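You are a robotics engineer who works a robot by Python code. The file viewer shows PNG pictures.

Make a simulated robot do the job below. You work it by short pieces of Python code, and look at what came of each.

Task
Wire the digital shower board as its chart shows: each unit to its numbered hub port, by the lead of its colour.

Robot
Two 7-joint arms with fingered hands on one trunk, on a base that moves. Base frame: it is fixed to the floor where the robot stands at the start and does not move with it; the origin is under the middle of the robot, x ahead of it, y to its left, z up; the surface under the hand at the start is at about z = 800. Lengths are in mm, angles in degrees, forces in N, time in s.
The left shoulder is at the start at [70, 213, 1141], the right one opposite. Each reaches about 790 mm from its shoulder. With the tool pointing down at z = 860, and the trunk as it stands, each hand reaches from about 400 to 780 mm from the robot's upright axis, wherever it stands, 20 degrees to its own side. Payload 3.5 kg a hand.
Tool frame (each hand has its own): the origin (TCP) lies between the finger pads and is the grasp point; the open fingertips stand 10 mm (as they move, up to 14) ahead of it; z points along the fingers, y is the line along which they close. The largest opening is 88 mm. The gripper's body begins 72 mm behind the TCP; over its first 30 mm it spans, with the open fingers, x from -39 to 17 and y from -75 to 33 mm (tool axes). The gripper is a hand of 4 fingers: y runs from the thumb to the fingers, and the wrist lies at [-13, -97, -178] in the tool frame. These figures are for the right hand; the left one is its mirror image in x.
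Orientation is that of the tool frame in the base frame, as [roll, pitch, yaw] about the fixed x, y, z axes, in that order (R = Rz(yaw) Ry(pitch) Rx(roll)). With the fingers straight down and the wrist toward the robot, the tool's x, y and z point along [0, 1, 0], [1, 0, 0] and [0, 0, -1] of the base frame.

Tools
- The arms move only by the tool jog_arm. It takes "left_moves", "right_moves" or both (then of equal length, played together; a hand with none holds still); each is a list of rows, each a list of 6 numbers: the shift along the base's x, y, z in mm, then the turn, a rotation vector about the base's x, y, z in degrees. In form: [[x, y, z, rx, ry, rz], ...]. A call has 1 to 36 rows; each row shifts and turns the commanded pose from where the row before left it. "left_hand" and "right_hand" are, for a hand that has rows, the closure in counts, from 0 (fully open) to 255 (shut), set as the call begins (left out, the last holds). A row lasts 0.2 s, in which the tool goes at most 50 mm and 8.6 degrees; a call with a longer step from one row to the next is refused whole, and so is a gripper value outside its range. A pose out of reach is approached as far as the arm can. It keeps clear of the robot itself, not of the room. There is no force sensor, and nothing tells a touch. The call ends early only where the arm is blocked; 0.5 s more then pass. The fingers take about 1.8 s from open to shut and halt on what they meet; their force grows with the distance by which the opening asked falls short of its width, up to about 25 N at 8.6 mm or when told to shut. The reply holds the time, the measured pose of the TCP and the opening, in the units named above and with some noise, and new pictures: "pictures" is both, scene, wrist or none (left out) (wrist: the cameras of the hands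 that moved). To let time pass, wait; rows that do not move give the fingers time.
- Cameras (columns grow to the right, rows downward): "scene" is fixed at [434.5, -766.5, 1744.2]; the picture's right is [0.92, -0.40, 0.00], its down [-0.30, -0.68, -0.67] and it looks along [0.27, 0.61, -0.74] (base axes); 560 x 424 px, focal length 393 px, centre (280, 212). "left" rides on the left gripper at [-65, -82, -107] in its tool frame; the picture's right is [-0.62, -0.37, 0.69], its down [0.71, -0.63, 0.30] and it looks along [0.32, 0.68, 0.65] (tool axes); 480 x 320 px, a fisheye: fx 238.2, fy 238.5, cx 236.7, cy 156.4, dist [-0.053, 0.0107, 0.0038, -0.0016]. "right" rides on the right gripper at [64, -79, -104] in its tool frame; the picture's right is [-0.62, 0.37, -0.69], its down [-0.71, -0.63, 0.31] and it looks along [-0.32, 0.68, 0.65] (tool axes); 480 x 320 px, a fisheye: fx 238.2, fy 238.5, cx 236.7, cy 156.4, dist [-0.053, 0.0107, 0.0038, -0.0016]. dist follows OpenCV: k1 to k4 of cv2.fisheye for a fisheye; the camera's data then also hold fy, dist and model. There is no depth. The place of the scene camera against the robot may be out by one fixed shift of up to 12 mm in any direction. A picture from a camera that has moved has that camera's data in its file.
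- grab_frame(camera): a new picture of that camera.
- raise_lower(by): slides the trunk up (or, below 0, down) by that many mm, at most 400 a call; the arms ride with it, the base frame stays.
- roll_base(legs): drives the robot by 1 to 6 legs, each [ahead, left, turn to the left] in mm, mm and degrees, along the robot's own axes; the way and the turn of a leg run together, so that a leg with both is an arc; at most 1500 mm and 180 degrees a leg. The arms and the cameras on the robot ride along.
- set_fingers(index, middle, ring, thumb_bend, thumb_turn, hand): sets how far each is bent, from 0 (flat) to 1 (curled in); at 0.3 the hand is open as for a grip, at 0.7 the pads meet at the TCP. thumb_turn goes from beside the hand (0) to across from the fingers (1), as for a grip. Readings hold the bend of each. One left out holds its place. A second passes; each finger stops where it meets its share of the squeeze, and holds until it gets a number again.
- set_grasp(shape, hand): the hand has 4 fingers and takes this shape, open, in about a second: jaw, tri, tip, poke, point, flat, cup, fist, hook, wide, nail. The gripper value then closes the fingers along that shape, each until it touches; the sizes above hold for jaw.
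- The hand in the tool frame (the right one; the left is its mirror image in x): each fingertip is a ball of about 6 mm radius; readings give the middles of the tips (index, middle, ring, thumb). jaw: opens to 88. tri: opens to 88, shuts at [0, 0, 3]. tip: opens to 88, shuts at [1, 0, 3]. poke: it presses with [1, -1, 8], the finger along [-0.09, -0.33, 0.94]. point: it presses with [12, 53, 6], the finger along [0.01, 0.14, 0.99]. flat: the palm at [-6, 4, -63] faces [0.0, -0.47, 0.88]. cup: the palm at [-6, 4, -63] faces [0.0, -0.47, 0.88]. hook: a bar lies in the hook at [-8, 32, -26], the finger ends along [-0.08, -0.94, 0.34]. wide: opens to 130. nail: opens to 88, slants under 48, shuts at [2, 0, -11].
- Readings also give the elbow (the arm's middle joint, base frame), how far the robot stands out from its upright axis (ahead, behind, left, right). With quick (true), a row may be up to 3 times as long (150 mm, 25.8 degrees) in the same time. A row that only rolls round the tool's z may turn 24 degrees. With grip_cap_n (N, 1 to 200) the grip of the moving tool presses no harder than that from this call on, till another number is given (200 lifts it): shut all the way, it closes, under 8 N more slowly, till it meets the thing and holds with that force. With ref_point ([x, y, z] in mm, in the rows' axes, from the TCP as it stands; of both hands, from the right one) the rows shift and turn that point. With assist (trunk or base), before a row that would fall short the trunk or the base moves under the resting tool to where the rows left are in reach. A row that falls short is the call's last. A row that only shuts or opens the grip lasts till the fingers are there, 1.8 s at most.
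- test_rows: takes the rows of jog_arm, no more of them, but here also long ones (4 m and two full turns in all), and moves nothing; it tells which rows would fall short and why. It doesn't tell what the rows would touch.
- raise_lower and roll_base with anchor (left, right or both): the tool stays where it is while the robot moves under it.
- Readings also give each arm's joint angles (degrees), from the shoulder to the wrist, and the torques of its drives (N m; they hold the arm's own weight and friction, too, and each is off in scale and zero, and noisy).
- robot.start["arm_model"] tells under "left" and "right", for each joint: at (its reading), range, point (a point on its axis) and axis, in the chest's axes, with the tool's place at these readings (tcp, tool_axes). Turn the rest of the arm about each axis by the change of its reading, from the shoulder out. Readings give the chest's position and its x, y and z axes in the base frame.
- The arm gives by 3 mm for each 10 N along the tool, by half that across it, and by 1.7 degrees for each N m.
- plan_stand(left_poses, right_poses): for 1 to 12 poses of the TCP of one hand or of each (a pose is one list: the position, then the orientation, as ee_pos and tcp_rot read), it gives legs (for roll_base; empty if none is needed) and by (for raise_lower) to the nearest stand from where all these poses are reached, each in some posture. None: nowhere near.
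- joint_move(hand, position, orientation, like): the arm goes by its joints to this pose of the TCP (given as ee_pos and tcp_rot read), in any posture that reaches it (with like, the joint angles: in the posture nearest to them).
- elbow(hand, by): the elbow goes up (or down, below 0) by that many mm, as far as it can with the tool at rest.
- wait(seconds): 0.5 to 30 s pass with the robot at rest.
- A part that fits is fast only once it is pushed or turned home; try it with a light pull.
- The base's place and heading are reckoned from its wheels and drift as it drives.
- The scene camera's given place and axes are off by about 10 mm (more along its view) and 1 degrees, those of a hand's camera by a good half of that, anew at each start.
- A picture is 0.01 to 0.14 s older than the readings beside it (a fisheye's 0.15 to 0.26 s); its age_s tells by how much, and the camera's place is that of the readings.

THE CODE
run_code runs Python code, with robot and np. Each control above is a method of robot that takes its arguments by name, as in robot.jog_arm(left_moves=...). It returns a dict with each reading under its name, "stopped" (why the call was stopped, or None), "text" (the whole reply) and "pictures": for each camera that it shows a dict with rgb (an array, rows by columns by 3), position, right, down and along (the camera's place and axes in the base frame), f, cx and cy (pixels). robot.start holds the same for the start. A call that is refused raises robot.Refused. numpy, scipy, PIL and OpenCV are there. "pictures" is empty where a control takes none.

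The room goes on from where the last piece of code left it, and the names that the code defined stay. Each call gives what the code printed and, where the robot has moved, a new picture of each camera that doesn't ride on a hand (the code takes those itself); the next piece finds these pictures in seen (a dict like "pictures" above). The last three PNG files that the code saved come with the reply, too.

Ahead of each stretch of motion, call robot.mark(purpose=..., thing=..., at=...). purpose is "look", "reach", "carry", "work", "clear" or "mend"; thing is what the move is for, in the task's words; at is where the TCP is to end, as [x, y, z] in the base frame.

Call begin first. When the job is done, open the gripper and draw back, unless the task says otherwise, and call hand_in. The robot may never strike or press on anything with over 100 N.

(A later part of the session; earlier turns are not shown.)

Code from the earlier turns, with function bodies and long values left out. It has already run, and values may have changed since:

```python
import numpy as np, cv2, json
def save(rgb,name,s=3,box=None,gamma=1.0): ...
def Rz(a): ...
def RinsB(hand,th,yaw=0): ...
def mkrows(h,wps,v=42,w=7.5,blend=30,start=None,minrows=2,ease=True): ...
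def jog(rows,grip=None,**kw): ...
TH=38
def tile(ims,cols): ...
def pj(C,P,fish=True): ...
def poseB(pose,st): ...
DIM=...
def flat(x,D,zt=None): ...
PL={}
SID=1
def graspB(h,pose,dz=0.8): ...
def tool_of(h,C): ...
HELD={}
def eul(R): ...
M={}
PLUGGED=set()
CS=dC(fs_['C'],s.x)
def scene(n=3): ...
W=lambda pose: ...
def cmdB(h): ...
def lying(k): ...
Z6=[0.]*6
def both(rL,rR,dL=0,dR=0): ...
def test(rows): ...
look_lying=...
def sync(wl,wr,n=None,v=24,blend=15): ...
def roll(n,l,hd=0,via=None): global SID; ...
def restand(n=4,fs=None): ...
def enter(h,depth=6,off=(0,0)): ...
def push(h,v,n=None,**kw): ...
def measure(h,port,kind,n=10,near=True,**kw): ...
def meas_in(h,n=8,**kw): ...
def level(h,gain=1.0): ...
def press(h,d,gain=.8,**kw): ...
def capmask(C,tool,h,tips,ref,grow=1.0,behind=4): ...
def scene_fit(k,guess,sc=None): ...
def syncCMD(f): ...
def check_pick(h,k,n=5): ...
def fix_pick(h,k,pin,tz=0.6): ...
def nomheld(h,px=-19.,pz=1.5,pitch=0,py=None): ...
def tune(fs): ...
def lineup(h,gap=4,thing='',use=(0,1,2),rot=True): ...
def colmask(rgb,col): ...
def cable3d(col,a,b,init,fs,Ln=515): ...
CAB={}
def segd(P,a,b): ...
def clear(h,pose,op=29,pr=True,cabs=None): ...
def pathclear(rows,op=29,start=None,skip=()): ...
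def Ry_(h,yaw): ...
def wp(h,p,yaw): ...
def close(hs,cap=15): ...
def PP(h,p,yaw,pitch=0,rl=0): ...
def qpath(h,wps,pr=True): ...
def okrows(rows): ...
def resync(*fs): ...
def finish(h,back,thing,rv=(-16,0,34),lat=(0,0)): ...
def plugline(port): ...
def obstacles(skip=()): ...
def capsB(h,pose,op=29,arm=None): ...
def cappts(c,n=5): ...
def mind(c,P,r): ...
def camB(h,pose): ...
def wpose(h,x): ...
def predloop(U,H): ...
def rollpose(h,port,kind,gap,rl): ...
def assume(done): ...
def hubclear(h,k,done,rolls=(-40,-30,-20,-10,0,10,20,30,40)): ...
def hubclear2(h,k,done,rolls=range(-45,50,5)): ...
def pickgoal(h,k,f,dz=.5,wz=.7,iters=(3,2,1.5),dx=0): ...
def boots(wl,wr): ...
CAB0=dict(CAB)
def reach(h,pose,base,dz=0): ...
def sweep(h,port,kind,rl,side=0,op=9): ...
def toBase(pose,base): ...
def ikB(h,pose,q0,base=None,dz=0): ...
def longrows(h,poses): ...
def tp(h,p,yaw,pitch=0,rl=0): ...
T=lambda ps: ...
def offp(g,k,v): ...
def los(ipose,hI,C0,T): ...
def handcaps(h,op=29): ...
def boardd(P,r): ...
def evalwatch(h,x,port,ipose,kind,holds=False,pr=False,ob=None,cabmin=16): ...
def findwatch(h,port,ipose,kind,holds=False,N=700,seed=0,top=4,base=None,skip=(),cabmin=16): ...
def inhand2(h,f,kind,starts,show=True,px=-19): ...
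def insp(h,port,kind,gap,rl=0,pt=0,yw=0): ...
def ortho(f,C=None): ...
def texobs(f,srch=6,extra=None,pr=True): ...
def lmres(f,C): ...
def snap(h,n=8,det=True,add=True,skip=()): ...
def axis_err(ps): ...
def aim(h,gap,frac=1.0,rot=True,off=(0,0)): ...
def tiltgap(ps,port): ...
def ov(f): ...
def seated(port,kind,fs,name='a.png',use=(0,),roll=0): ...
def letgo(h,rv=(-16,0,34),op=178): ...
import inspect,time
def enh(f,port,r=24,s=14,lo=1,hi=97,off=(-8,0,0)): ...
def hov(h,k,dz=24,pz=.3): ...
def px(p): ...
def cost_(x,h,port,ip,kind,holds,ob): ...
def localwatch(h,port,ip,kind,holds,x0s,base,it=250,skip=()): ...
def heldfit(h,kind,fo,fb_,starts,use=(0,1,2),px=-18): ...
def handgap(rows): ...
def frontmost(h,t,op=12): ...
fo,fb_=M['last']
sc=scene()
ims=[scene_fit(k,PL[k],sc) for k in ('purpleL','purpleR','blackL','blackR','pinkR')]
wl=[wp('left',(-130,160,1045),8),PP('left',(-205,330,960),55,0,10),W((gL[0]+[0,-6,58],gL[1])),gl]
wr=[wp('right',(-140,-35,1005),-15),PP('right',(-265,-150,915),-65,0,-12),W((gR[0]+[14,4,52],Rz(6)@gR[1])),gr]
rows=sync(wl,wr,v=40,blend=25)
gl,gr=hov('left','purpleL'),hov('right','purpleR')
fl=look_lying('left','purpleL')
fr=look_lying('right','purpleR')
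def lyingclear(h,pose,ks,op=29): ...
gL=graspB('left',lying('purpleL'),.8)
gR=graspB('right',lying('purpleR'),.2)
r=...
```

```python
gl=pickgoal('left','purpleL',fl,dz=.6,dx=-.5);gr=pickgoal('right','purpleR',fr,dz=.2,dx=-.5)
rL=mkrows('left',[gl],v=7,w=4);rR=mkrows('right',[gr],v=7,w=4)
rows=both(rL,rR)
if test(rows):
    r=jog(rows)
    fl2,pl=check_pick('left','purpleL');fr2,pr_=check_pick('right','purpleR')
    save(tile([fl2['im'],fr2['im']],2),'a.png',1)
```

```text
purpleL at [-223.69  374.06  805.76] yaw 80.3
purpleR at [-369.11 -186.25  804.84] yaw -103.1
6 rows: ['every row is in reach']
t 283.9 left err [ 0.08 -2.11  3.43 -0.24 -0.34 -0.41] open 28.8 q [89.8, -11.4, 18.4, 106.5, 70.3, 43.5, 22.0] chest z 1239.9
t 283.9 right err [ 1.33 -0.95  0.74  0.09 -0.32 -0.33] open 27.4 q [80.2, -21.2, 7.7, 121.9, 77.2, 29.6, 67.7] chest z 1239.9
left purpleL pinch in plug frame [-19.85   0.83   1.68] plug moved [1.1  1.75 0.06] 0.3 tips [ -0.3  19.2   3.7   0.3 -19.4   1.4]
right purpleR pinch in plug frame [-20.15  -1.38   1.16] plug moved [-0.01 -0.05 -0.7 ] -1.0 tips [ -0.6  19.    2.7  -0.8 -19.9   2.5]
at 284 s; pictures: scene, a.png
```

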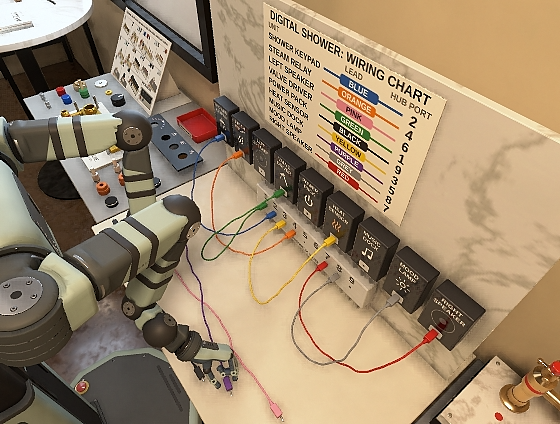

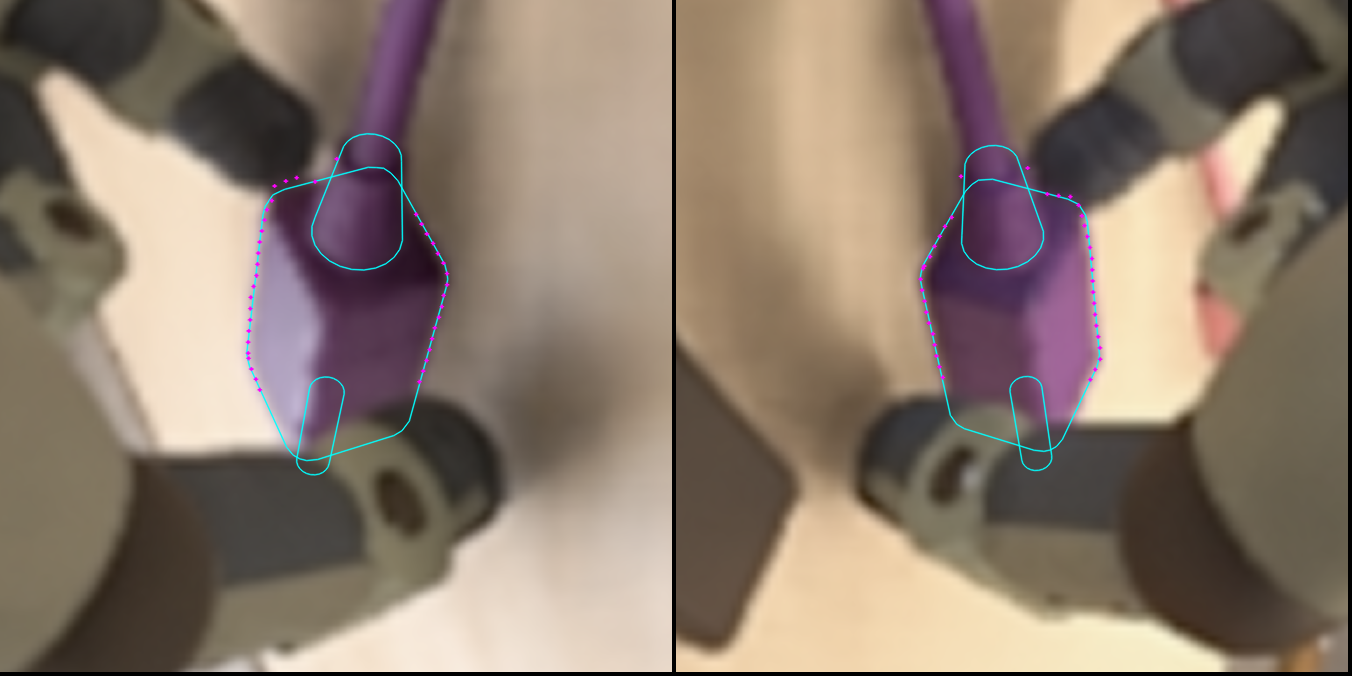

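```python
close(['left','right'],13)
fl3,pl=check_pick('left','purpleL');fr3,pr_=check_pick('right','purpleR')
save(tile([fl3['im'],fr3['im']],2),'a.png',1)
print(eul(RinsB('left',TH,0)@HELD['left'][1]),eul(RinsB('right',TH,0)@HELD['right'][1]))
syncCMD(fl3);syncCMD(fr3)
HELD['left']=nomheld('left',-18.4,1.7,pitch=-3);HELD['right']=nomheld('right',-18.3,1.6,pitch=-3)
sc=scene()
im=cv2.resize(np.ascontiguousarray(sc['rgb'].astype(np.uint8))[130:380,150:470],None,fx=4,fy=4,interpolation=cv2.INTER_CUBIC)
for k,P in CAB.items():
    for p in P[::2]:
        c=pj(CS,p,False) if 'fish' in inspect.signature(pj).parameters else pj(CS,p);cv2.circle(im,(int((c[0]-150)*4),int((c[1]-130)*4)),2,(0,255,255),-1)
save(im,'b.png',1)
```

```text
t 285.2 left err [ 0.28 -2.01  3.73 -0.34 -0.27 -0.45] open 9.0 q [89.8, -11.4, 18.3, 106.5, 70.5, 43.6, 22.2] chest z 1239.9
t 285.2 right err [ 4.23 -1.95  2.04  0.08 -0.56 -0.14] open 4.2 q [80.2, -21.3, 7.6, 121.9, 77.5, 29.6, 67.9] chest z 1239.9
[[[-1.5, 10.3, 3.8], [-0.4, -13.1, 3.3]], [[0.4, 12.1, 4.3], [0.4, -8.2, 2.8]]]
left purpleL pinch in plug frame [-20.84   1.28   2.74] plug moved [0.25 0.42 0.67] 0.5 tips [ -1.5  10.3   3.8  -0.4 -13.1   3.3]
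right purpleR pinch in plug frame [-17.37   0.71   0.8 ] plug moved [ -2.18   3.55 -10.64] 1.1 tips [ 0.4 12.1  4.3  0.4 -8.2  2.8]
[ 0.37 -0.27  0.9 ] [ -0.43   0.06 -11.13]
at 285 s; pictures: scene, a.png, b.png
```

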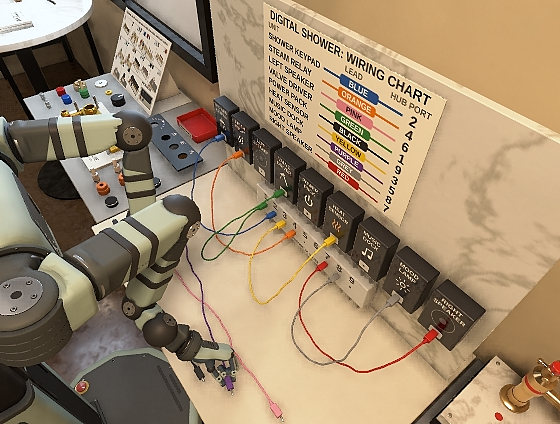

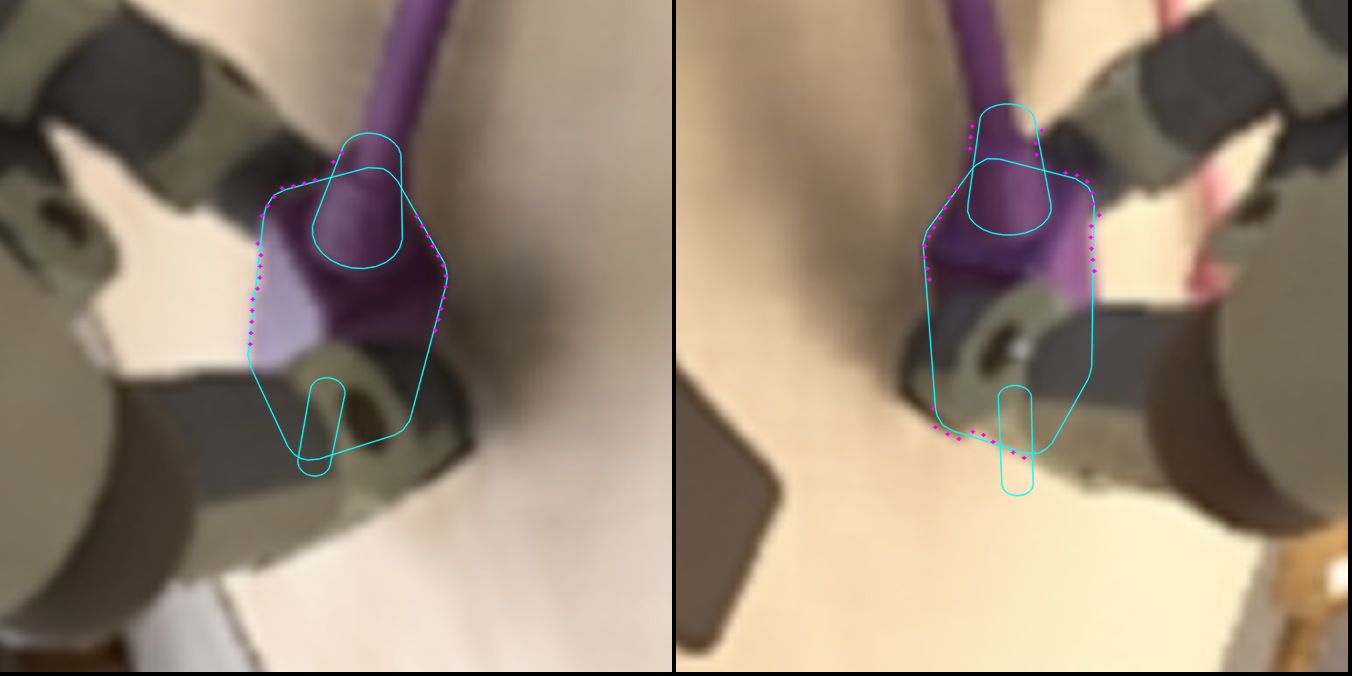

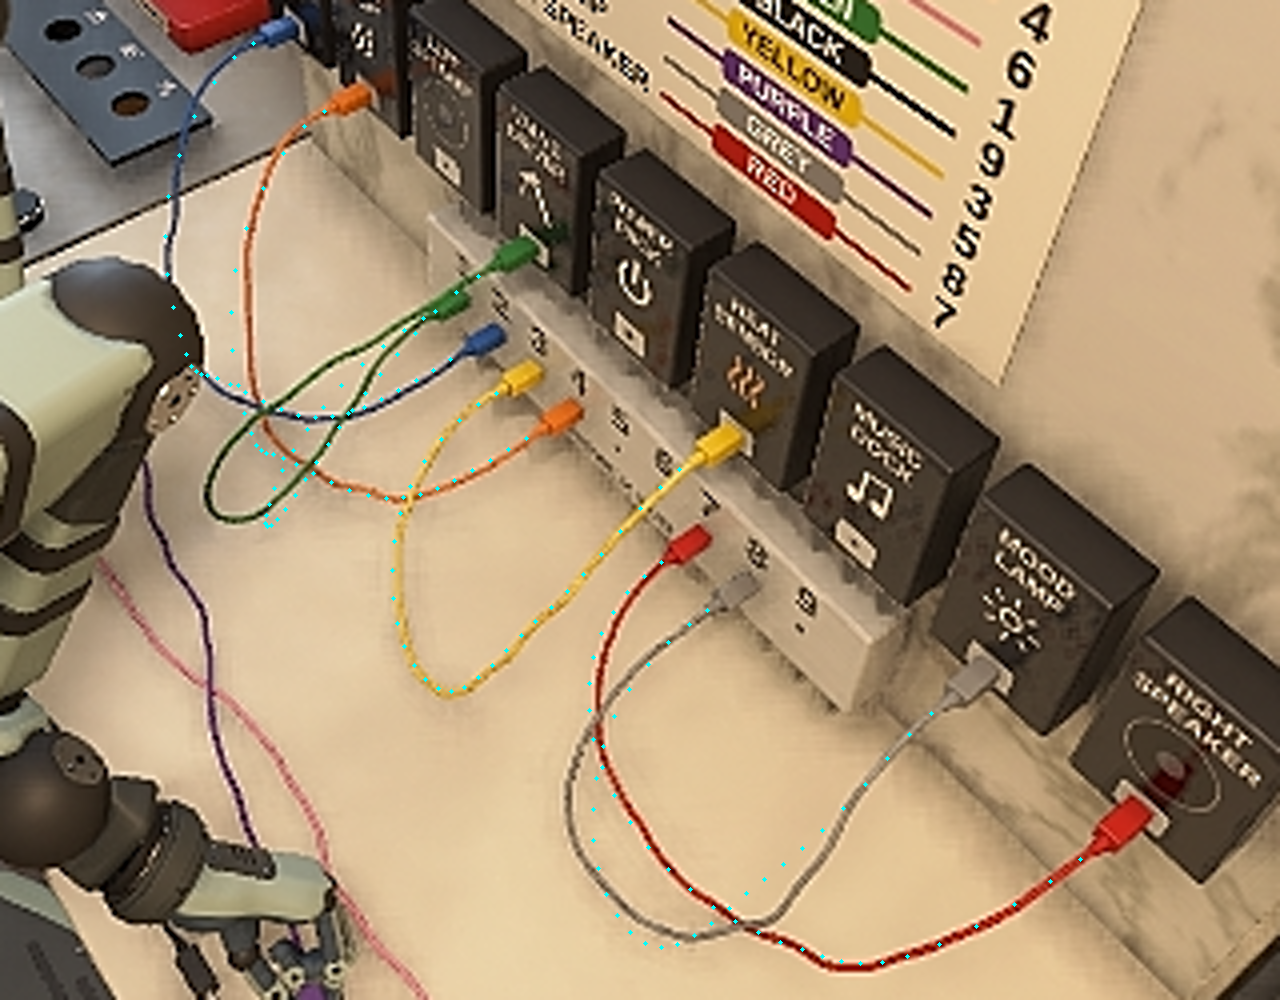

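```python
try:
    P=cable3d('green','H1','U4',CAB['green'],[fo,fb_,fl3,fr3]);print(P[::5].round())
except Exception as e: print('err',e)
for rl in (0,10,15,20,25,30):
    p=insp('left','H5','jack',-14,rl);o=reach('left',p,(-650,40));print(rl,clear('left',p,12,pr=False),clear('left',insp('left','H5','jack',13,rl),12,pr=False),None if o is None else (o[0].round(),round(o[2])))
```

```text
err all the input array dimensions except for the concatenation axis must match exactly, but along dimension 1, the array at index 0 has size 1 and the array at index 1 has size 3
0 {'orange': (20, 9, [-38.0, 45.0, 871.0]), 'green': (-15, 12, [-140.0, 100.0, 933.0])} {'orange': (21, 4, [-46.0, 45.0, 870.0]), 'green': (-3, 12, [-150.0, 101.0, 922.0])} (array([ 94.,  -5.,  21.,  61., -17.,  -1., -97.]), 18)
10 {'orange': (26, 9, [-38.0, 45.0, 871.0]), 'green': (-2, 12, [-134.0, 100.0, 939.0])} {'orange': (23, 3, [-46.0, 45.0, 870.0]), 'green': (10, 12, [-145.0, 101.0, 928.0])} (array([ 97., -11.,  19.,  60.,  -7.,  -3., -95.]), 12)
15 {'orange': (28, 4, [-38.0, 45.0, 871.0]), 'green': (7, 12, [-134.0, 100.0, 939.0])} {'orange': (24, 3, [-46.0, 45.0, 870.0]), 'green': (18, 12, [-145.0, 101.0, 928.0])} (array([ 97., -14.,  18.,  58.,  -2.,  -5., -94.]), 9)
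20 {'orange': (29, 4, [-38.0, 45.0, 871.0]), 'green': (15, 12, [-128.0, 99.0, 945.0])} {'orange': (25, 3, [-46.0, 45.0, 870.0]), 'green': (25, 12, [-140.0, 100.0, 933.0])} (array([ 97., -17.,  17.,  56.,   3.,  -8., -94.]), 6)
25 {'green': (24, 12, [-128.0, 99.0, 945.0])} {'orange': (26, 3, [-46.0, 45.0, 870.0])} (array([ 97., -20.,  17.,  53.,   8., -11., -95.]), 3)
30 {} {'orange': (26, 3, [-46.0, 45.0, 870.0])} (array([  93.,  -20.,   26.,   48.,   21.,  -13., -106.]), 3)
at 285 s; pictures: none, as the robot has not moved
```

```python
tg={'H5r15':('left',insp('left','H5','jack',-22,15)),'H5r20':('left',insp('left','H5','jack',-22,20)),'H6r0':('left',insp('left','H6','jack',-22,0)),'H6r5':('left',insp('left','H6','jack',-22,5)),
 'U3R':('right',insp('right','U3','jack',-22,0)),'pkL':('left',graspB('left',lying('pinkL'))),'pkR':('right',graspB('right',lying('pinkR'))),'set':('right',graspB('right',flat(np.array([-250,-330,-90.]),DIM['jack'])))}
for base in [(-650,60),(-650,40),(-650,20),(-630,60),(-630,40),(-670,50),(-650,0),(-610,50)]:
    print(base,{k:(None if (o:=reach(h,p,base)) is None else round(float(o[2]))) for k,(h,p) in tg.items()})
for rl in (0,5,10): print(clear('left',insp('left','H6','jack',-14,rl),12,pr=False))
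print(robot.start['arm_model']['left'].keys() if isinstance(robot.start['arm_model']['left'],dict) else type(robot.start['arm_model']['left']))
```

```text
(-650, 60) {'H5r15': 7, 'H5r20': 3, 'H6r0': 10, 'H6r5': 7, 'U3R': 7, 'pkL': 4, 'pkR': 21, 'set': 32}
(-650, 40) {'H5r15': 9, 'H5r20': 6, 'H6r0': 12, 'H6r5': 9, 'U3R': 4, 'pkL': 8, 'pkR': 21, 'set': 31}
(-650, 20) {'H5r15': 11, 'H5r20': 8, 'H6r0': 15, 'H6r5': 12, 'U3R': 3, 'pkL': 11, 'pkR': 18, 'set': 21}
(-630, 60) {'H5r15': 7, 'H5r20': 4, 'H6r0': 10, 'H6r5': 8, 'U3R': 8, 'pkL': 3, 'pkR': 18, 'set': 28}
(-630, 40) {'H5r15': 9, 'H5r20': 6, 'H6r0': 13, 'H6r5': 10, 'U3R': 5, 'pkL': 6, 'pkR': 18, 'set': 28}
(-670, 50) {'H5r15': 7, 'H5r20': 4, 'H6r0': 9, 'H6r5': 7, 'U3R': 4, 'pkL': 6, 'pkR': 23, 'set': 30}
(-650, 0) {'H5r15': 14, 'H5r20': 11, 'H6r0': 17, 'H6r5': 15, 'U3R': None, 'pkL': 14, 'pkR': 15, 'set': 15}
(-610, 50) {'H5r15': 9, 'H5r20': 5, 'H6r0': 12, 'H6r5': 9, 'U3R': 7, 'pkL': 3, 'pkR': 16, 'set': 24}
{'red': (19, 2, [-38.0, -90.0, 871.0]), 'green': (29, 12, [-140.0, 100.0, 933.0])}
{'red': (16, 2, [-38.0, -90.0, 871.0])}
{'red': (14, 2, [-38.0, -90.0, 871.0]), 'yellow': (28, 10, [-77.0, -102.0, 977.0])}
dict_keys(['at', 'range', 'point', 'axis', 'slides', 'tcp', 'tool_axes'])
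at 285 s; pictures: none, as the robot has not moved
```

```python
ip=insp('left','H5','jack',4,17)
o=findwatch('right','H5',ip,'jack',holds=True,base=(-645,50))
xs=localwatch('right','H5',ip,'jack',True,[[-45,-150,900,0,0,0],[-45,-150,950,0,0,0],[-60,-160,870,0,0,-10]],(-645,50),it=200)
```

```text
[ -60. -175.  876.  -22.    1.    0.] cost 7.6 dist 302 az 44 el 11 | cable 16 hand 72 board 24 table 65 | img 50 los cable 22 tip 5 front 2 own 31
     ik [ 105.   22.    5.   92.  -30.   19. -106.] 0.1
[ -61. -164.  888.  -18.   -2.    2.] cost 7.6 dist 303 az 44 el 11 | cable 16 hand 65 board 24 table 75 | img 52 los cable 21 tip 5 front 2 own 30
     ik [ 106.   23.    4.   93.  -35.   19. -111.] 0.2
[ -61. -166.  886.  -17.   -3.   -1.] cost 7.6 dist 304 az 45 el 11 | cable 16 hand 65 board 24 table 74 | img 46 los cable 21 tip 5 front 2 own 26
     ik [ 107.   21.    3.   93.  -33.   19. -111.] 0.1
[ -57. -208.  839.  -29.   -3.   -4.] cost 7.7 dist 304 az 45 el 3 | cable 16 hand 101 board 24 table 26 | img 22 los cable 16 tip 8 front 4 own 41
     ik [ 100.   20.    5.   87.  -24.   27. -101.] 0.0
[ -64. -172.  878.  -19.   -1.    1.] cost 7.8 dist 308 az 45 el 10 | cable 16 hand 73 board 28 table 66 | img 49 los cable 23 tip 6 front 2 own 27
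    margin 47
[ -63. -166.  887.  -17.   -3.    0.] cost 7.7 dist 307 az 44 el 11 | cable 16 hand 67 board 26 table 75 | img 46 los cable 21 tip 5 front 2 own 26
    margin 47
[ -60. -192.  868.  -27.   -4.   -2.] cost 7.7 dist 304 az 44 el 8 | cable 20 hand 84 board 25 table 55 | img 33 los cable 25 tip 7 front 2 own 38
    margin 46
at 285 s; pictures: none, as the robot has not moved
```

```python
L0,R0=lying('purpleL')[0],lying('purpleR')[0]
for (nl,zl,nr,lr,zr) in ((-185,965,-235,-115,950),(-175,960,-225,-120,945),(-165,955,-215,-125,940)):
    wl=[PP('left',L0+[-3,-5,40],81),PP('left',(-215,368,900),62,0,6),PP('left',(nl,360,zl),38,0,12)]
    wr=[PP('right',R0+[6,6,40],-100),PP('right',(-300,-165,895),-72,0,-10),PP('right',(nr,lr,zr),-42,0,-14)]
    rows=sync(wl,wr,v=36,blend=20);ok=test(rows);pathclear(rows,12)
    if ok: break
print(nl)
```

```text
12 rows: ['every row is in reach']
  left cables {'blue': (0, (24, 2, [-171.0, 328.0, 840.0]))} max n -176 min z 815
  right cables {} max n -221 min z 814
-185
at 285 s; pictures: scene
```

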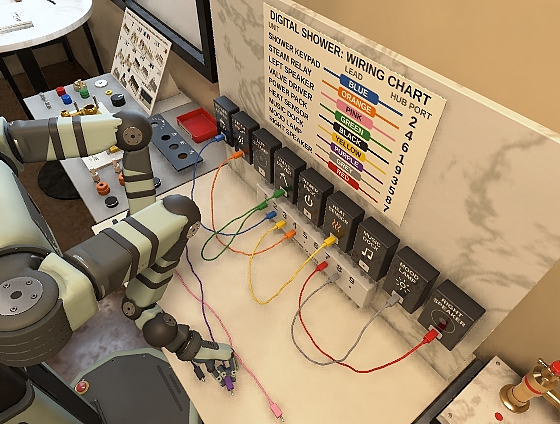

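```python
robot.mark(purpose='carry',thing='purple lead to hub port 5',at=[float(v) for v in W(insp('left','H5','jack',13,17))[0]])
r=jog(rows)
print(r['left_fingertips'][::3],r['right_fingertips'][::3])
r=roll(-647,48,0)
fs=restand(5)
for f in fs: syncCMD(f)
print(cmdB('left')[0],cmdB('right')[0])
save(tile([f['rgb'].astype(np.uint8) for f in fs],2),'b.png',1.3)
hr=inhand2('right',fs[1],'jack',[[0,-3,0],[0,-8,5],[0,0,-8]],show=True,px=-18.4)
hl=inhand2('left',fs[0],'jack',[[0,-3,0],[0,-8,-5],[0,0,6]],show=False,px=-20)
```

```text
t 288.7 left err [ 0.45 -1.33 -1.98  0.14  0.03  0.18] open 9.8 q [133.8, 17.8, 12.0, 133.1, 12.1, 37.9, -74.5] chest z 1240.2
t 288.7 right err [-3.54 -2.81 -1.68 -0.05  0.04 -0.15] open 4.5 q [129.3, 24.2, 18.3, 140.6, 26.3, 46.6, -67.9] chest z 1240.2
[[-1.5, 10.3, 3.8], [-0.8, -12.3, 2.2]] [[0.4, 10.5, 3.9], [-4.6, -10.5, 2.7]]
t 290.5 legs [[  9.1 -87.8   0.7]] base [-646.33   50.35    0.11] [ 0.82  0.92 -2.88  0.15 -0.1   0.02] [-5.92 -1.47 -2.18 -0.15  0.5  -0.41]
stand [-0.91 -5.86  0.45] from [-0.02 -4.11  0.43] res 1.3 [['D2', 'D3', 'H5', 'D5', 'U5', 'H6', 'D6'], ['D1', 'D2', 'D3', 'U3', 'D4', 'H5', 'D5', 'U5', 'H6', 'D6']] base [-647.23   48.46    0.12]
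[-195.15  266.69  967.48] [-241.37 -180.88  951.51]
[0, -3, 0] 44.0 pinch [-17.49   0.66   0.86] rot [-12.99  -4.28  -1.83]
[0, -8, 5] 49.0 pinch [-18.07  -0.72   1.43] rot [-13.21  -0.64  10.59]
[0, 0, -8] 48.0 pinch [-18.03   0.41   0.99] rot [-13.46  -4.9   -0.15]
[0, -3, 0] 59.0 pinch [-17.71  -0.02   1.07] rot [ 5.66 -0.87 -0.29]
[0, -8, -5] 57.0 pinch [-17.78  -0.     1.08] rot [ 5.69 -1.04 -0.18]
[0, 0, 6] 61.0 pinch [-17.83  -0.02   1.08] rot [ 5.78 -1.29  0.33]
at 291 s; pictures: scene, b.png, a.png
```

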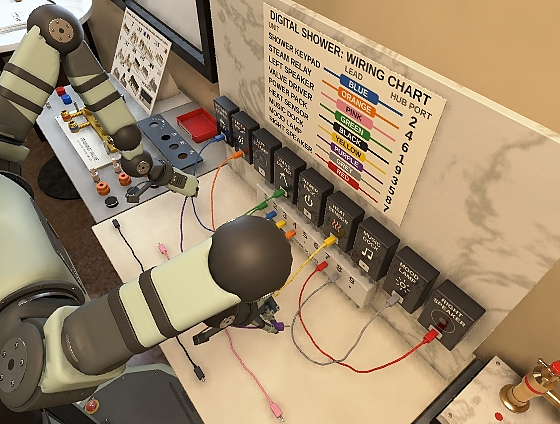

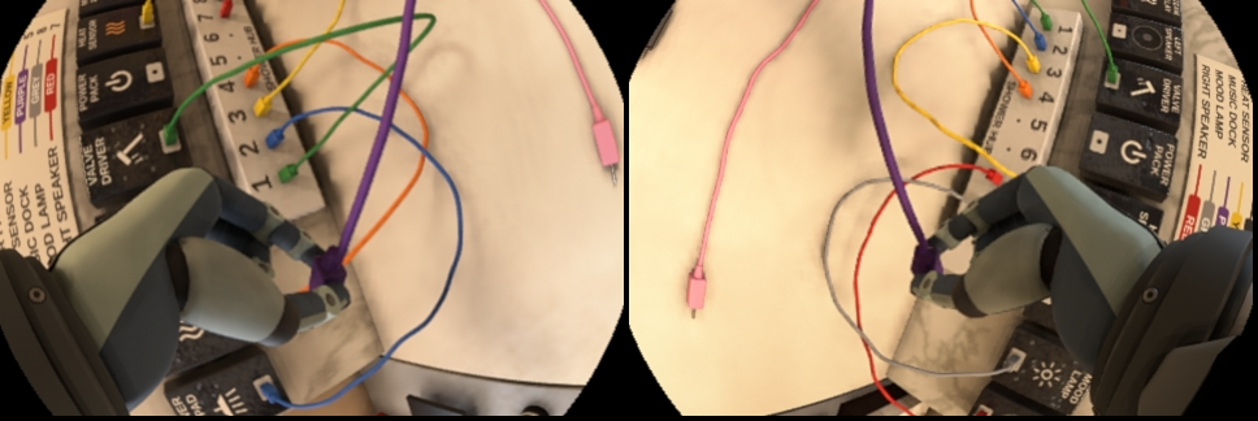

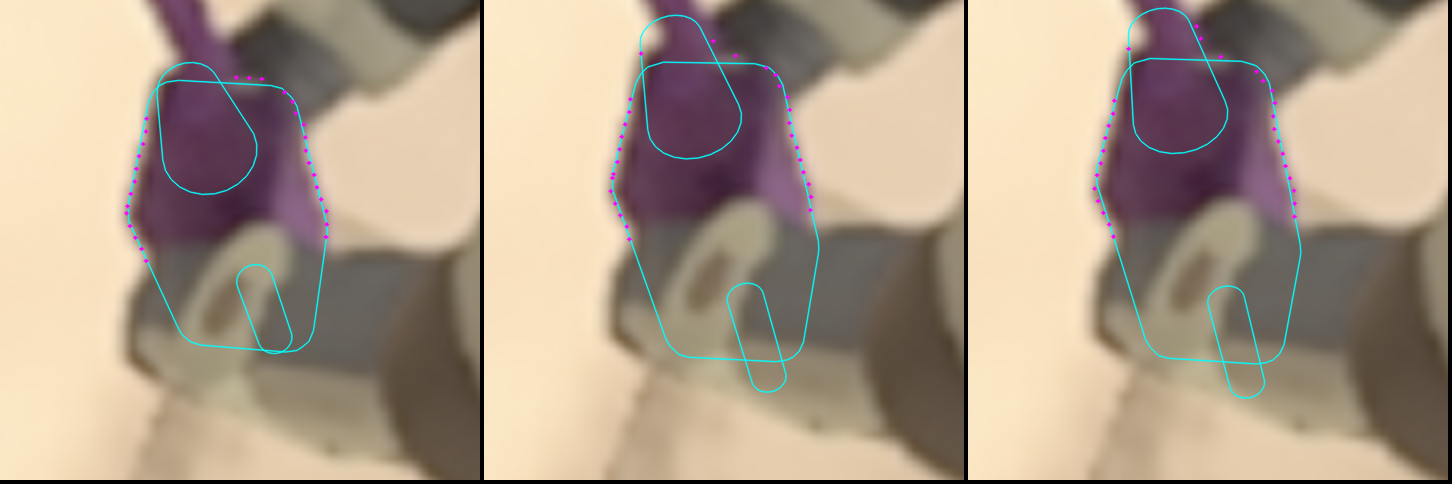

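```python
r=jog({'right':[Z6]},{'right':255},grip_cap_n=7);print(r['right_fingertips'][::3])
fr=snap('right',8,add=False)
hr=inhand2('right',fr,'jack',[[0,-3,0],[-10,-5,8],[0,0,-8]],show=True,px=-18.4)
HELD['left']=nomheld('left',-19.8,2.0,pitch=-3)
pi=insp('left','H5','jack',13,17);gi=W(pi)
xw=[-62,-167,886,-18,-2,1]
wl=[PP('left',(-150,130,1000),15,0,16),W((pi[0]+[-85,5,85],pi[1])),W((pi[0]+[-25,0,22],pi[1])),gi]
wr=[W(wpose('right',[-215,-205,945,-35,0,-10])),W(wpose('right',[-150,-195,925,-25,0,-4])),W(wpose('right',[-88,-172,900,-19,-2,0])),W(wpose('right',xw))]
rows=sync(wl,wr,v=30);test(rows);pathclear(rows,12);handgap(rows)
```

```text
t 291.3 right err [-1.11 -0.96  0.39  0.08  0.05 -0.09] open 5.9 q [129.6, 23.8, 18.4, 140.5, 26.7, 45.8, -67.5] chest z 1240.2
[[1.5, 11.9, 4.6], [-4.8, -10.2, 1.4]]
[0, -3, 0] 51.0 pinch [-18.92   0.58   1.51] rot [-11.94  -3.69   4.28]
[-10, -5, 8] 53.0 pinch [-18.47   0.4    1.59] rot [-11.45  -0.87   9.36]
[0, 0, -8] 51.0 pinch [-18.84   0.59   1.51] rot [-11.74  -3.33   4.77]
15 rows: ['every row is in reach']
  left cables {'orange': (14, (24, 3, [-46.0, 45.0, 870.0])), 'green': (14, (21, 12, [-140.0, 100.0, 933.0]))} max n -40 min z 862
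  right cables {'yellow': (12, (16, 2, [-118.0, -102.0, 945.0])), 'grey': (14, (16, 0, [-54.0, -135.0, 869.0]))} max n -50 min z 876
  hand gap 66
at 291 s; pictures: scene, a.png
```

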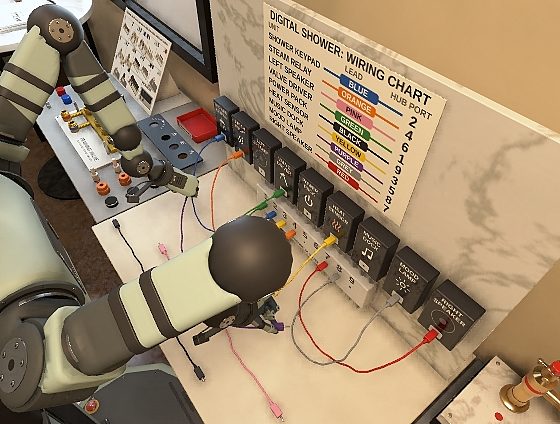

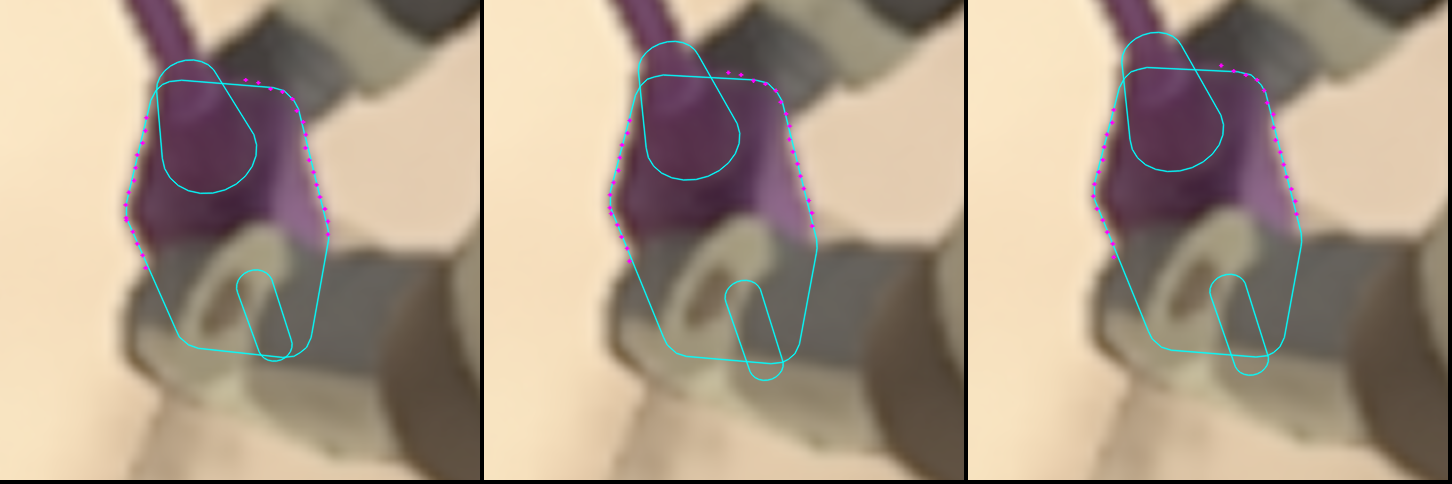

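```python
robot.mark(purpose='carry',thing='purple lead to hub port 5',at=[float(v) for v in gi[0]])
r=jog(rows);print(r['left_fingertips'][::3],r['right_fingertips'][::3])
o=measure('left','H5','jack',near=False,use=(0,1,2),starts=((0,0),(5,0),(-5,0),(0,5),(0,-5)))
m=M['left'];save(tile([m['fo']['rgb'].astype(np.uint8),m['fb']['rgb'].astype(np.uint8)],2),'b.png',1.4)
```

```text
t 295.4 left err [-1.08  3.77 -1.06 -0.14 -0.04 -0.  ] open 9.6 q [101.4, -14.0, 22.7, 69.1, 3.2, 1.5, -95.2] chest z 1241.0
t 295.4 right err [ 0.59  0.53  2.1   0.22 -0.03 -0.19] open 4.6 q [102.3, 37.2, 22.9, 94.9, -19.7, 14.7, -125.0] chest z 1241.0
[[-1.5, 10.3, 3.8], [-0.1, -12.9, 1.6]] [[1.5, 11.9, 4.6], [-3.3, -11.0, 2.7]]
  start 0 0 score 101.7 [-14.5    5.61   0.59] [18.49 -1.72 -0.11]
  start 5 0 score 102.5 [-14.49   5.6    0.58] [18.51 -1.73 -0.1 ]
  start -5 0 score 102.4 [-14.49   5.6    0.58] [18.52 -1.73 -0.11]
  start 0 5 score 102.5 [-14.48   5.6    0.58] [18.51 -1.72 -0.1 ]
  start 0 -5 score 102.5 [-14.49   5.6    0.58] [18.51 -1.73 -0.1 ]
cams [ 0.42  0.4   0.31 -0.07  0.01 -0.02] 1 54 [ 0.54  1.26 -0.7  -0.31 -0.2   0.01] 3 121
change [-1.62  1.57 -0.08  1.73 -1.71  0.17] score 103.0 | TIP [-14.48   5.6    0.58] front [-28.48   5.7    0.17] rot [18.51 -1.72 -0.1 ] pinch [-18.12  -0.31   2.08]
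at 296 s; pictures: scene, a.png, b.png
```

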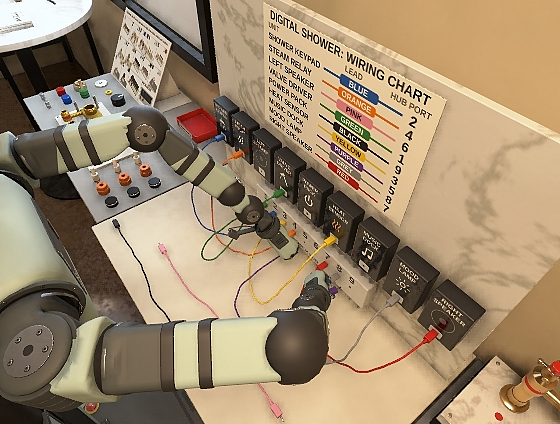

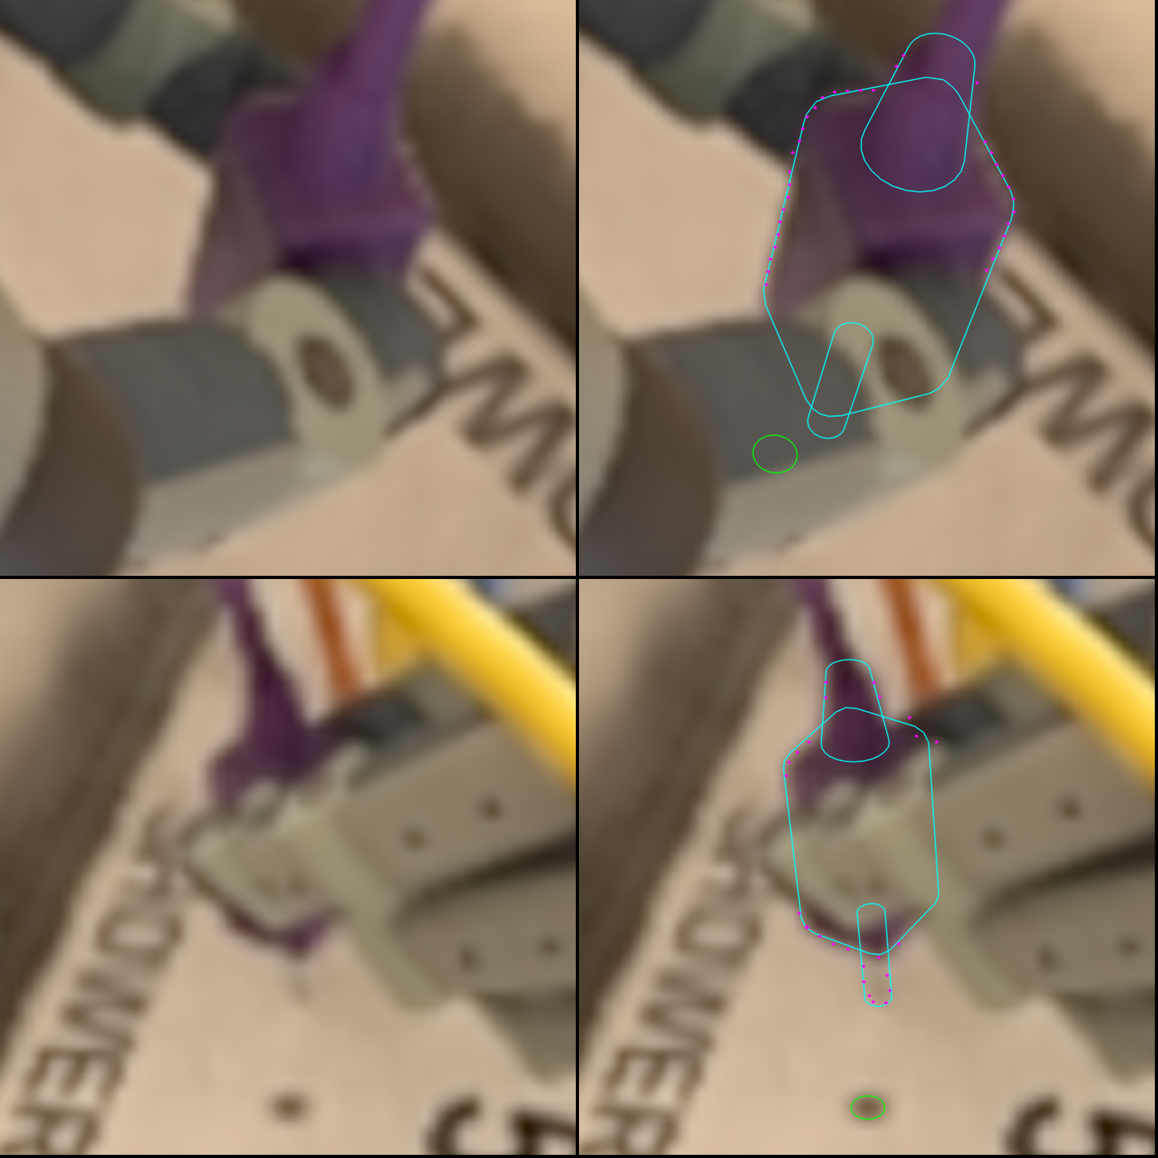

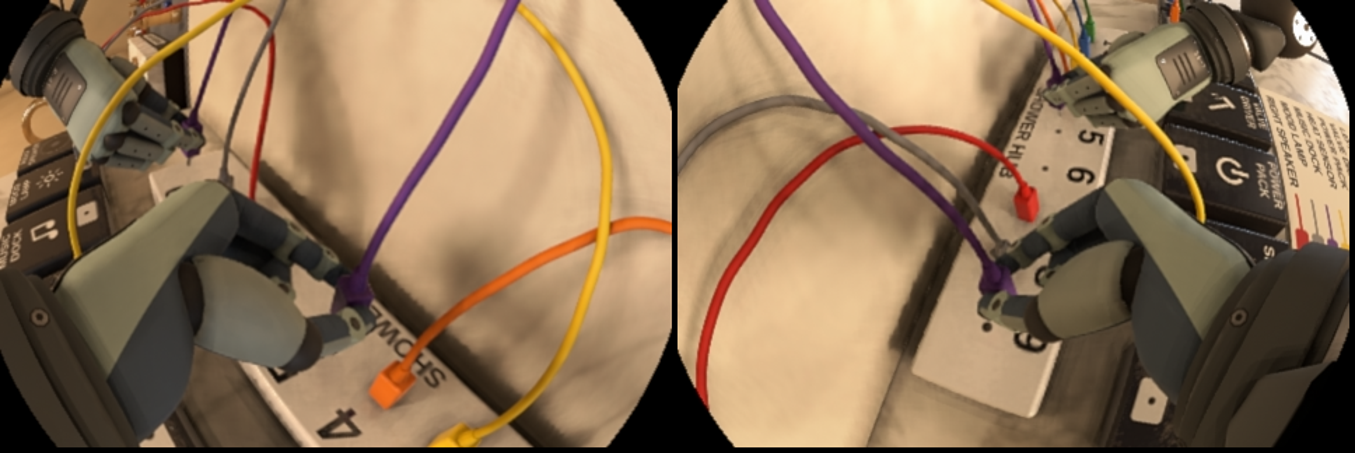

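```python
g=aim('left',4);print(poseB(g,SID)[0],eul(poseB(g,SID)[1]@RinsB('left',TH,0).T))
o=lineup('left',4.5,'purple lead into hub port 5')
```

```text
[-38.03  -6.03 875.87] [16.99  4.7   0.57]
t 297.2 left err [-0.09  1.83  0.13  0.1   0.02  0.17] open 9.6 q [99.5, -15.2, 22.7, 63.1, 4.1, -3.9, -94.4] chest z 1241.0
watcher shift [-0.04 -0.04]
cams [ 0.34  2.02 -0.77 -0.11 -0.25 -0.02] 3 48 [ 0.49  1.32 -0.67 -0.3  -0.19 -0.01] 3 109
change [ 0.37  0.36  0.42  1.93 -0.11  0.13] score 83.0 | TIP [-3.64 -0.11  0.86] front [-17.64  -0.18   0.76] rot [20.66 -0.35  0.32] pinch [-18.49  -0.61   1.68]
at 297 s; pictures: scene, a.png
```

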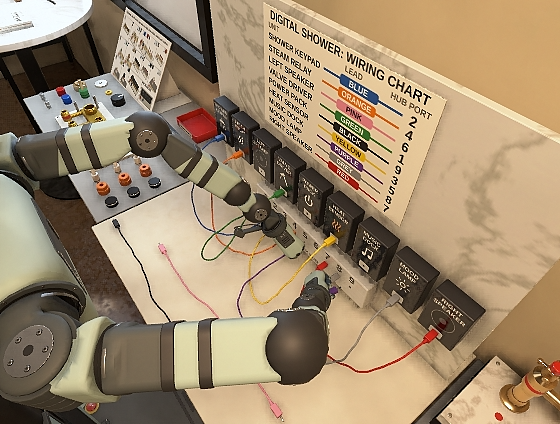

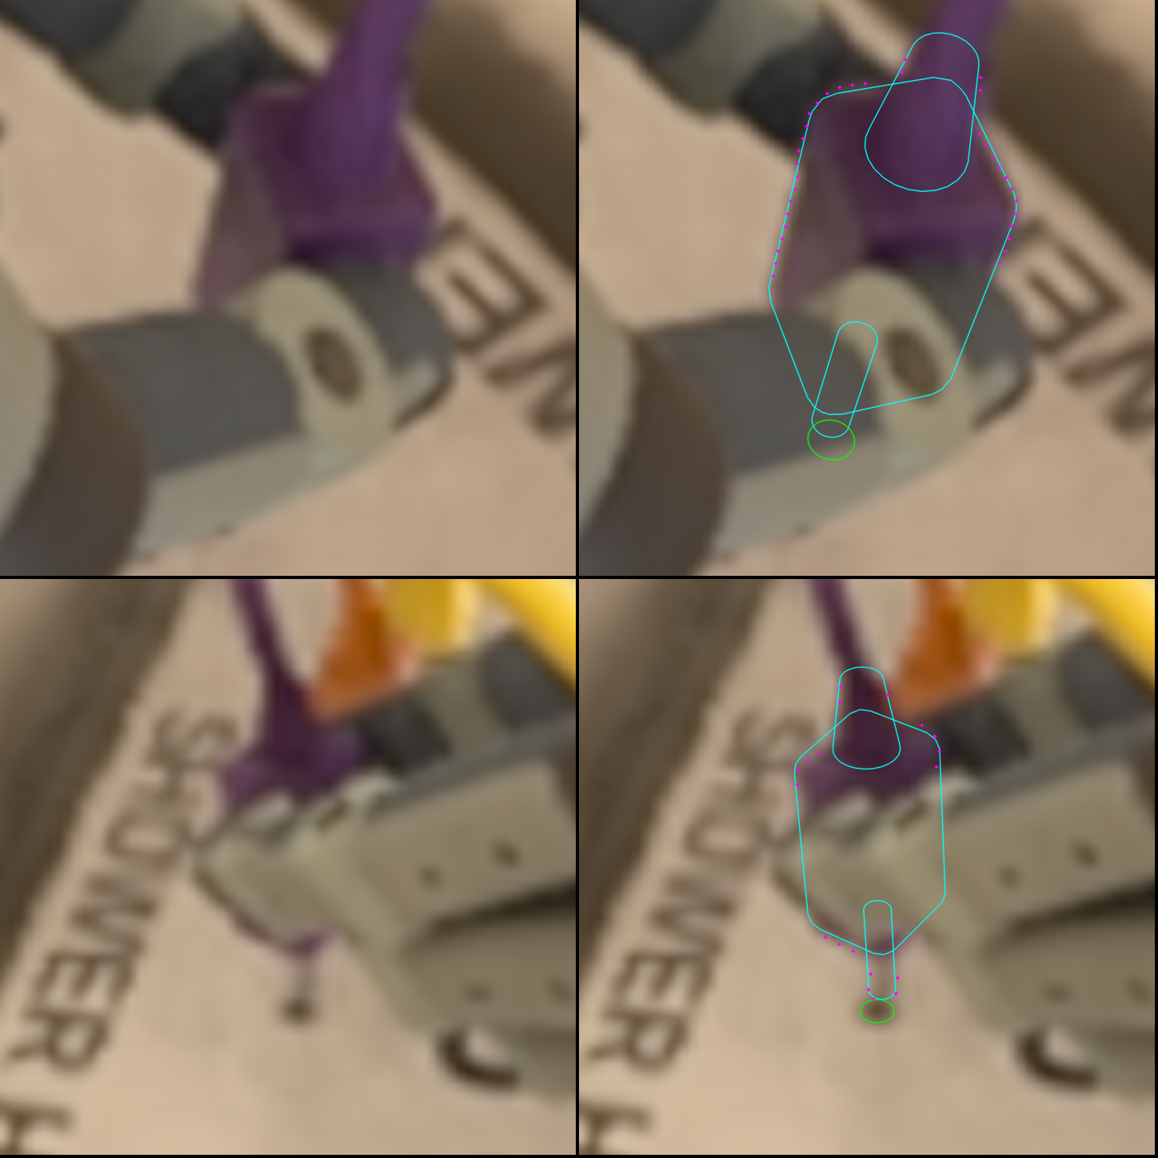

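```python
r=enter('left',7)
ps=meas_in('left');print(tiltgap(ps,'H5'),axis_err(ps))
```

```text
t 298.8 left err [-2.67  1.17 -0.31  0.02  0.12  0.02] open 9.8 q [97.8, -15.5, 22.1, 59.2, 3.8, -6.2, -94.7] chest z 1241.5
[[-0.7, 8.8, 4.6], [-1.2, -13.0, 2.3]] F [ 3.74 -1.02 -1.34]
watcher shift [-0.47  0.12]
IN: score 76.0 front [-10.65  -0.32  -0.22] +- 0.17 depth 3.3 rot [20.36 -1.04  1.35] pinch [-17.4   -0.43   2.06]
10.381820833492997 [-1.25  1.14]
at 299 s; pictures: scene, a.png
```

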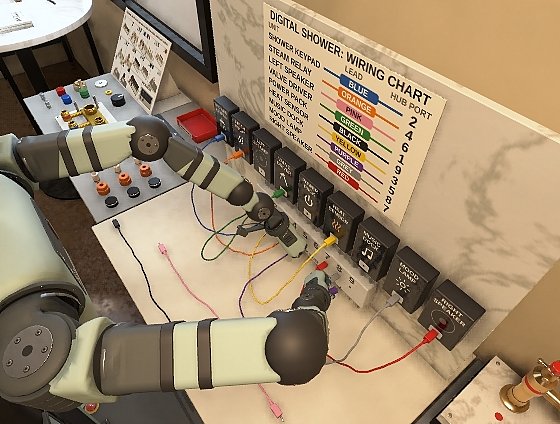

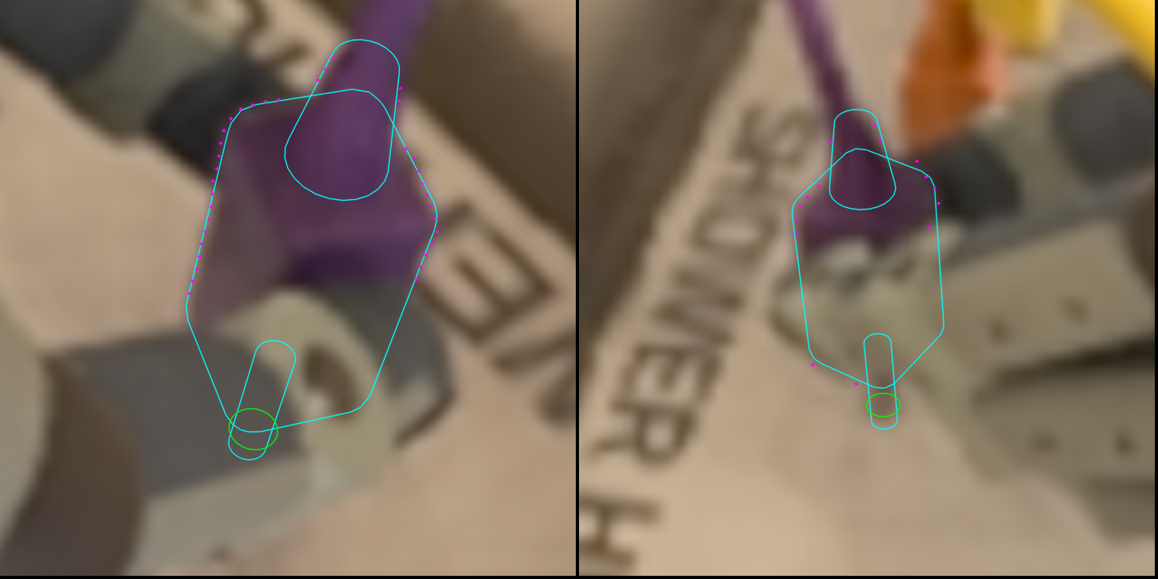

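```python
r=push('left',[14,1.5,0.2])
ps=meas_in('left');print(tiltgap(ps,'H5'),axis_err(ps),frontmost('left',tool_of('left',M['left']['fo']['C']))[0])
```

```text
t 300.5 left err [-5.84 -1.05  0.59 -0.07  0.32  0.17] open 10.2 q [95.6, -16.0, 21.4, 53.5, 3.5, -10.0, -95.0] chest z 1242.0
[[-7.0, 7.8, 4.6], [-5.0, -14.3, 1.8]] F [11.3  -1.25 -3.02]
watcher shift [-0.66  0.45]
IN: score 96.0 front [-5.43  0.95  0.14] +- 0.14 depth 8.5 rot [25.47 -3.68 -0.7 ] pinch [-10.93  -1.47   4.6 ]
4.88841090819226 [-3.41 -1.48] (np.float64(-8.4), 6, [-17.0, -32.0, 908.0], 8.2)
at 301 s; pictures: scene, a.png
```

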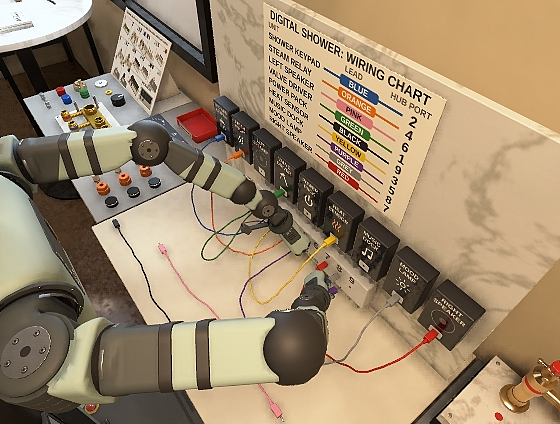

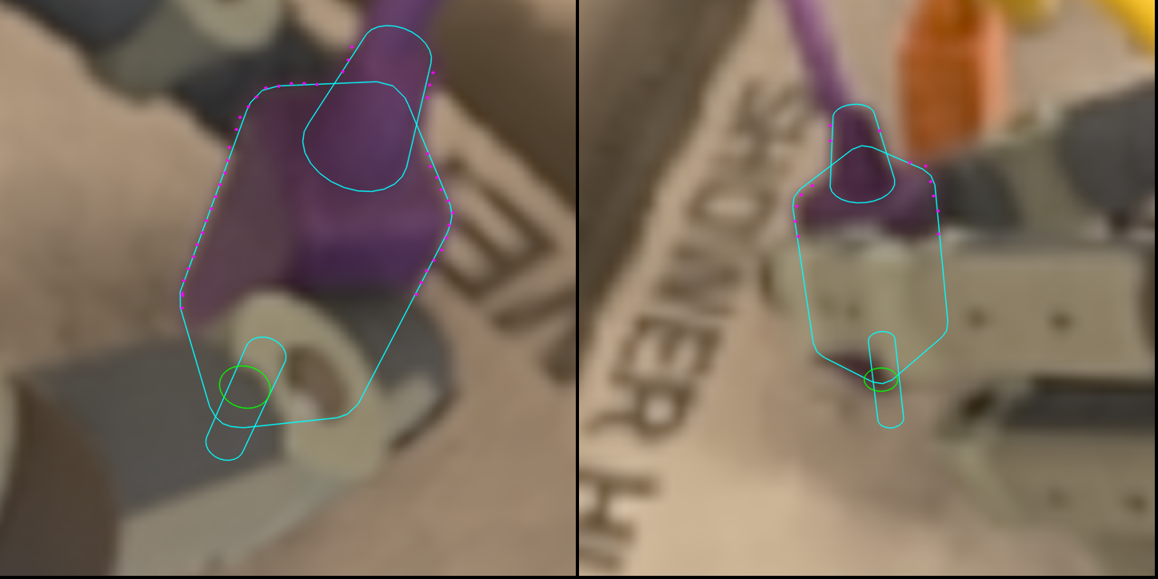

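```python
r=push('left',[0,-0.9,2.2],n=2)
ps=meas_in('left',front=-2);print(tiltgap(ps,'H5'),axis_err(ps),frontmost('left',tool_of('left',M['left']['fo']['C']))[0])
```

```text
t 301.1 left err [-6.43 -0.67 -1.41 -0.08  0.42  0.07] open 9.9 q [95.9, -16.0, 21.4, 53.9, 3.5, -10.0, -95.0] chest z 1241.8
[[-6.5, 7.6, 3.7], [-4.0, -13.1, 1.7]] F [ 9.26 -0.4   1.51]
watcher shift [-0.43  0.3 ]
IN: score 81.0 front [-5.47  0.4   0.05] +- 0.18 depth 8.5 rot [21.14 -1.85  1.17] pinch [-12.63  -1.25   3.37]
5.157727303549713 [-2.02  0.8 ] (np.float64(-9.9), 6, [-18.0, -33.0, 908.0], 8.2)
at 301 s; pictures: scene, a.png
```

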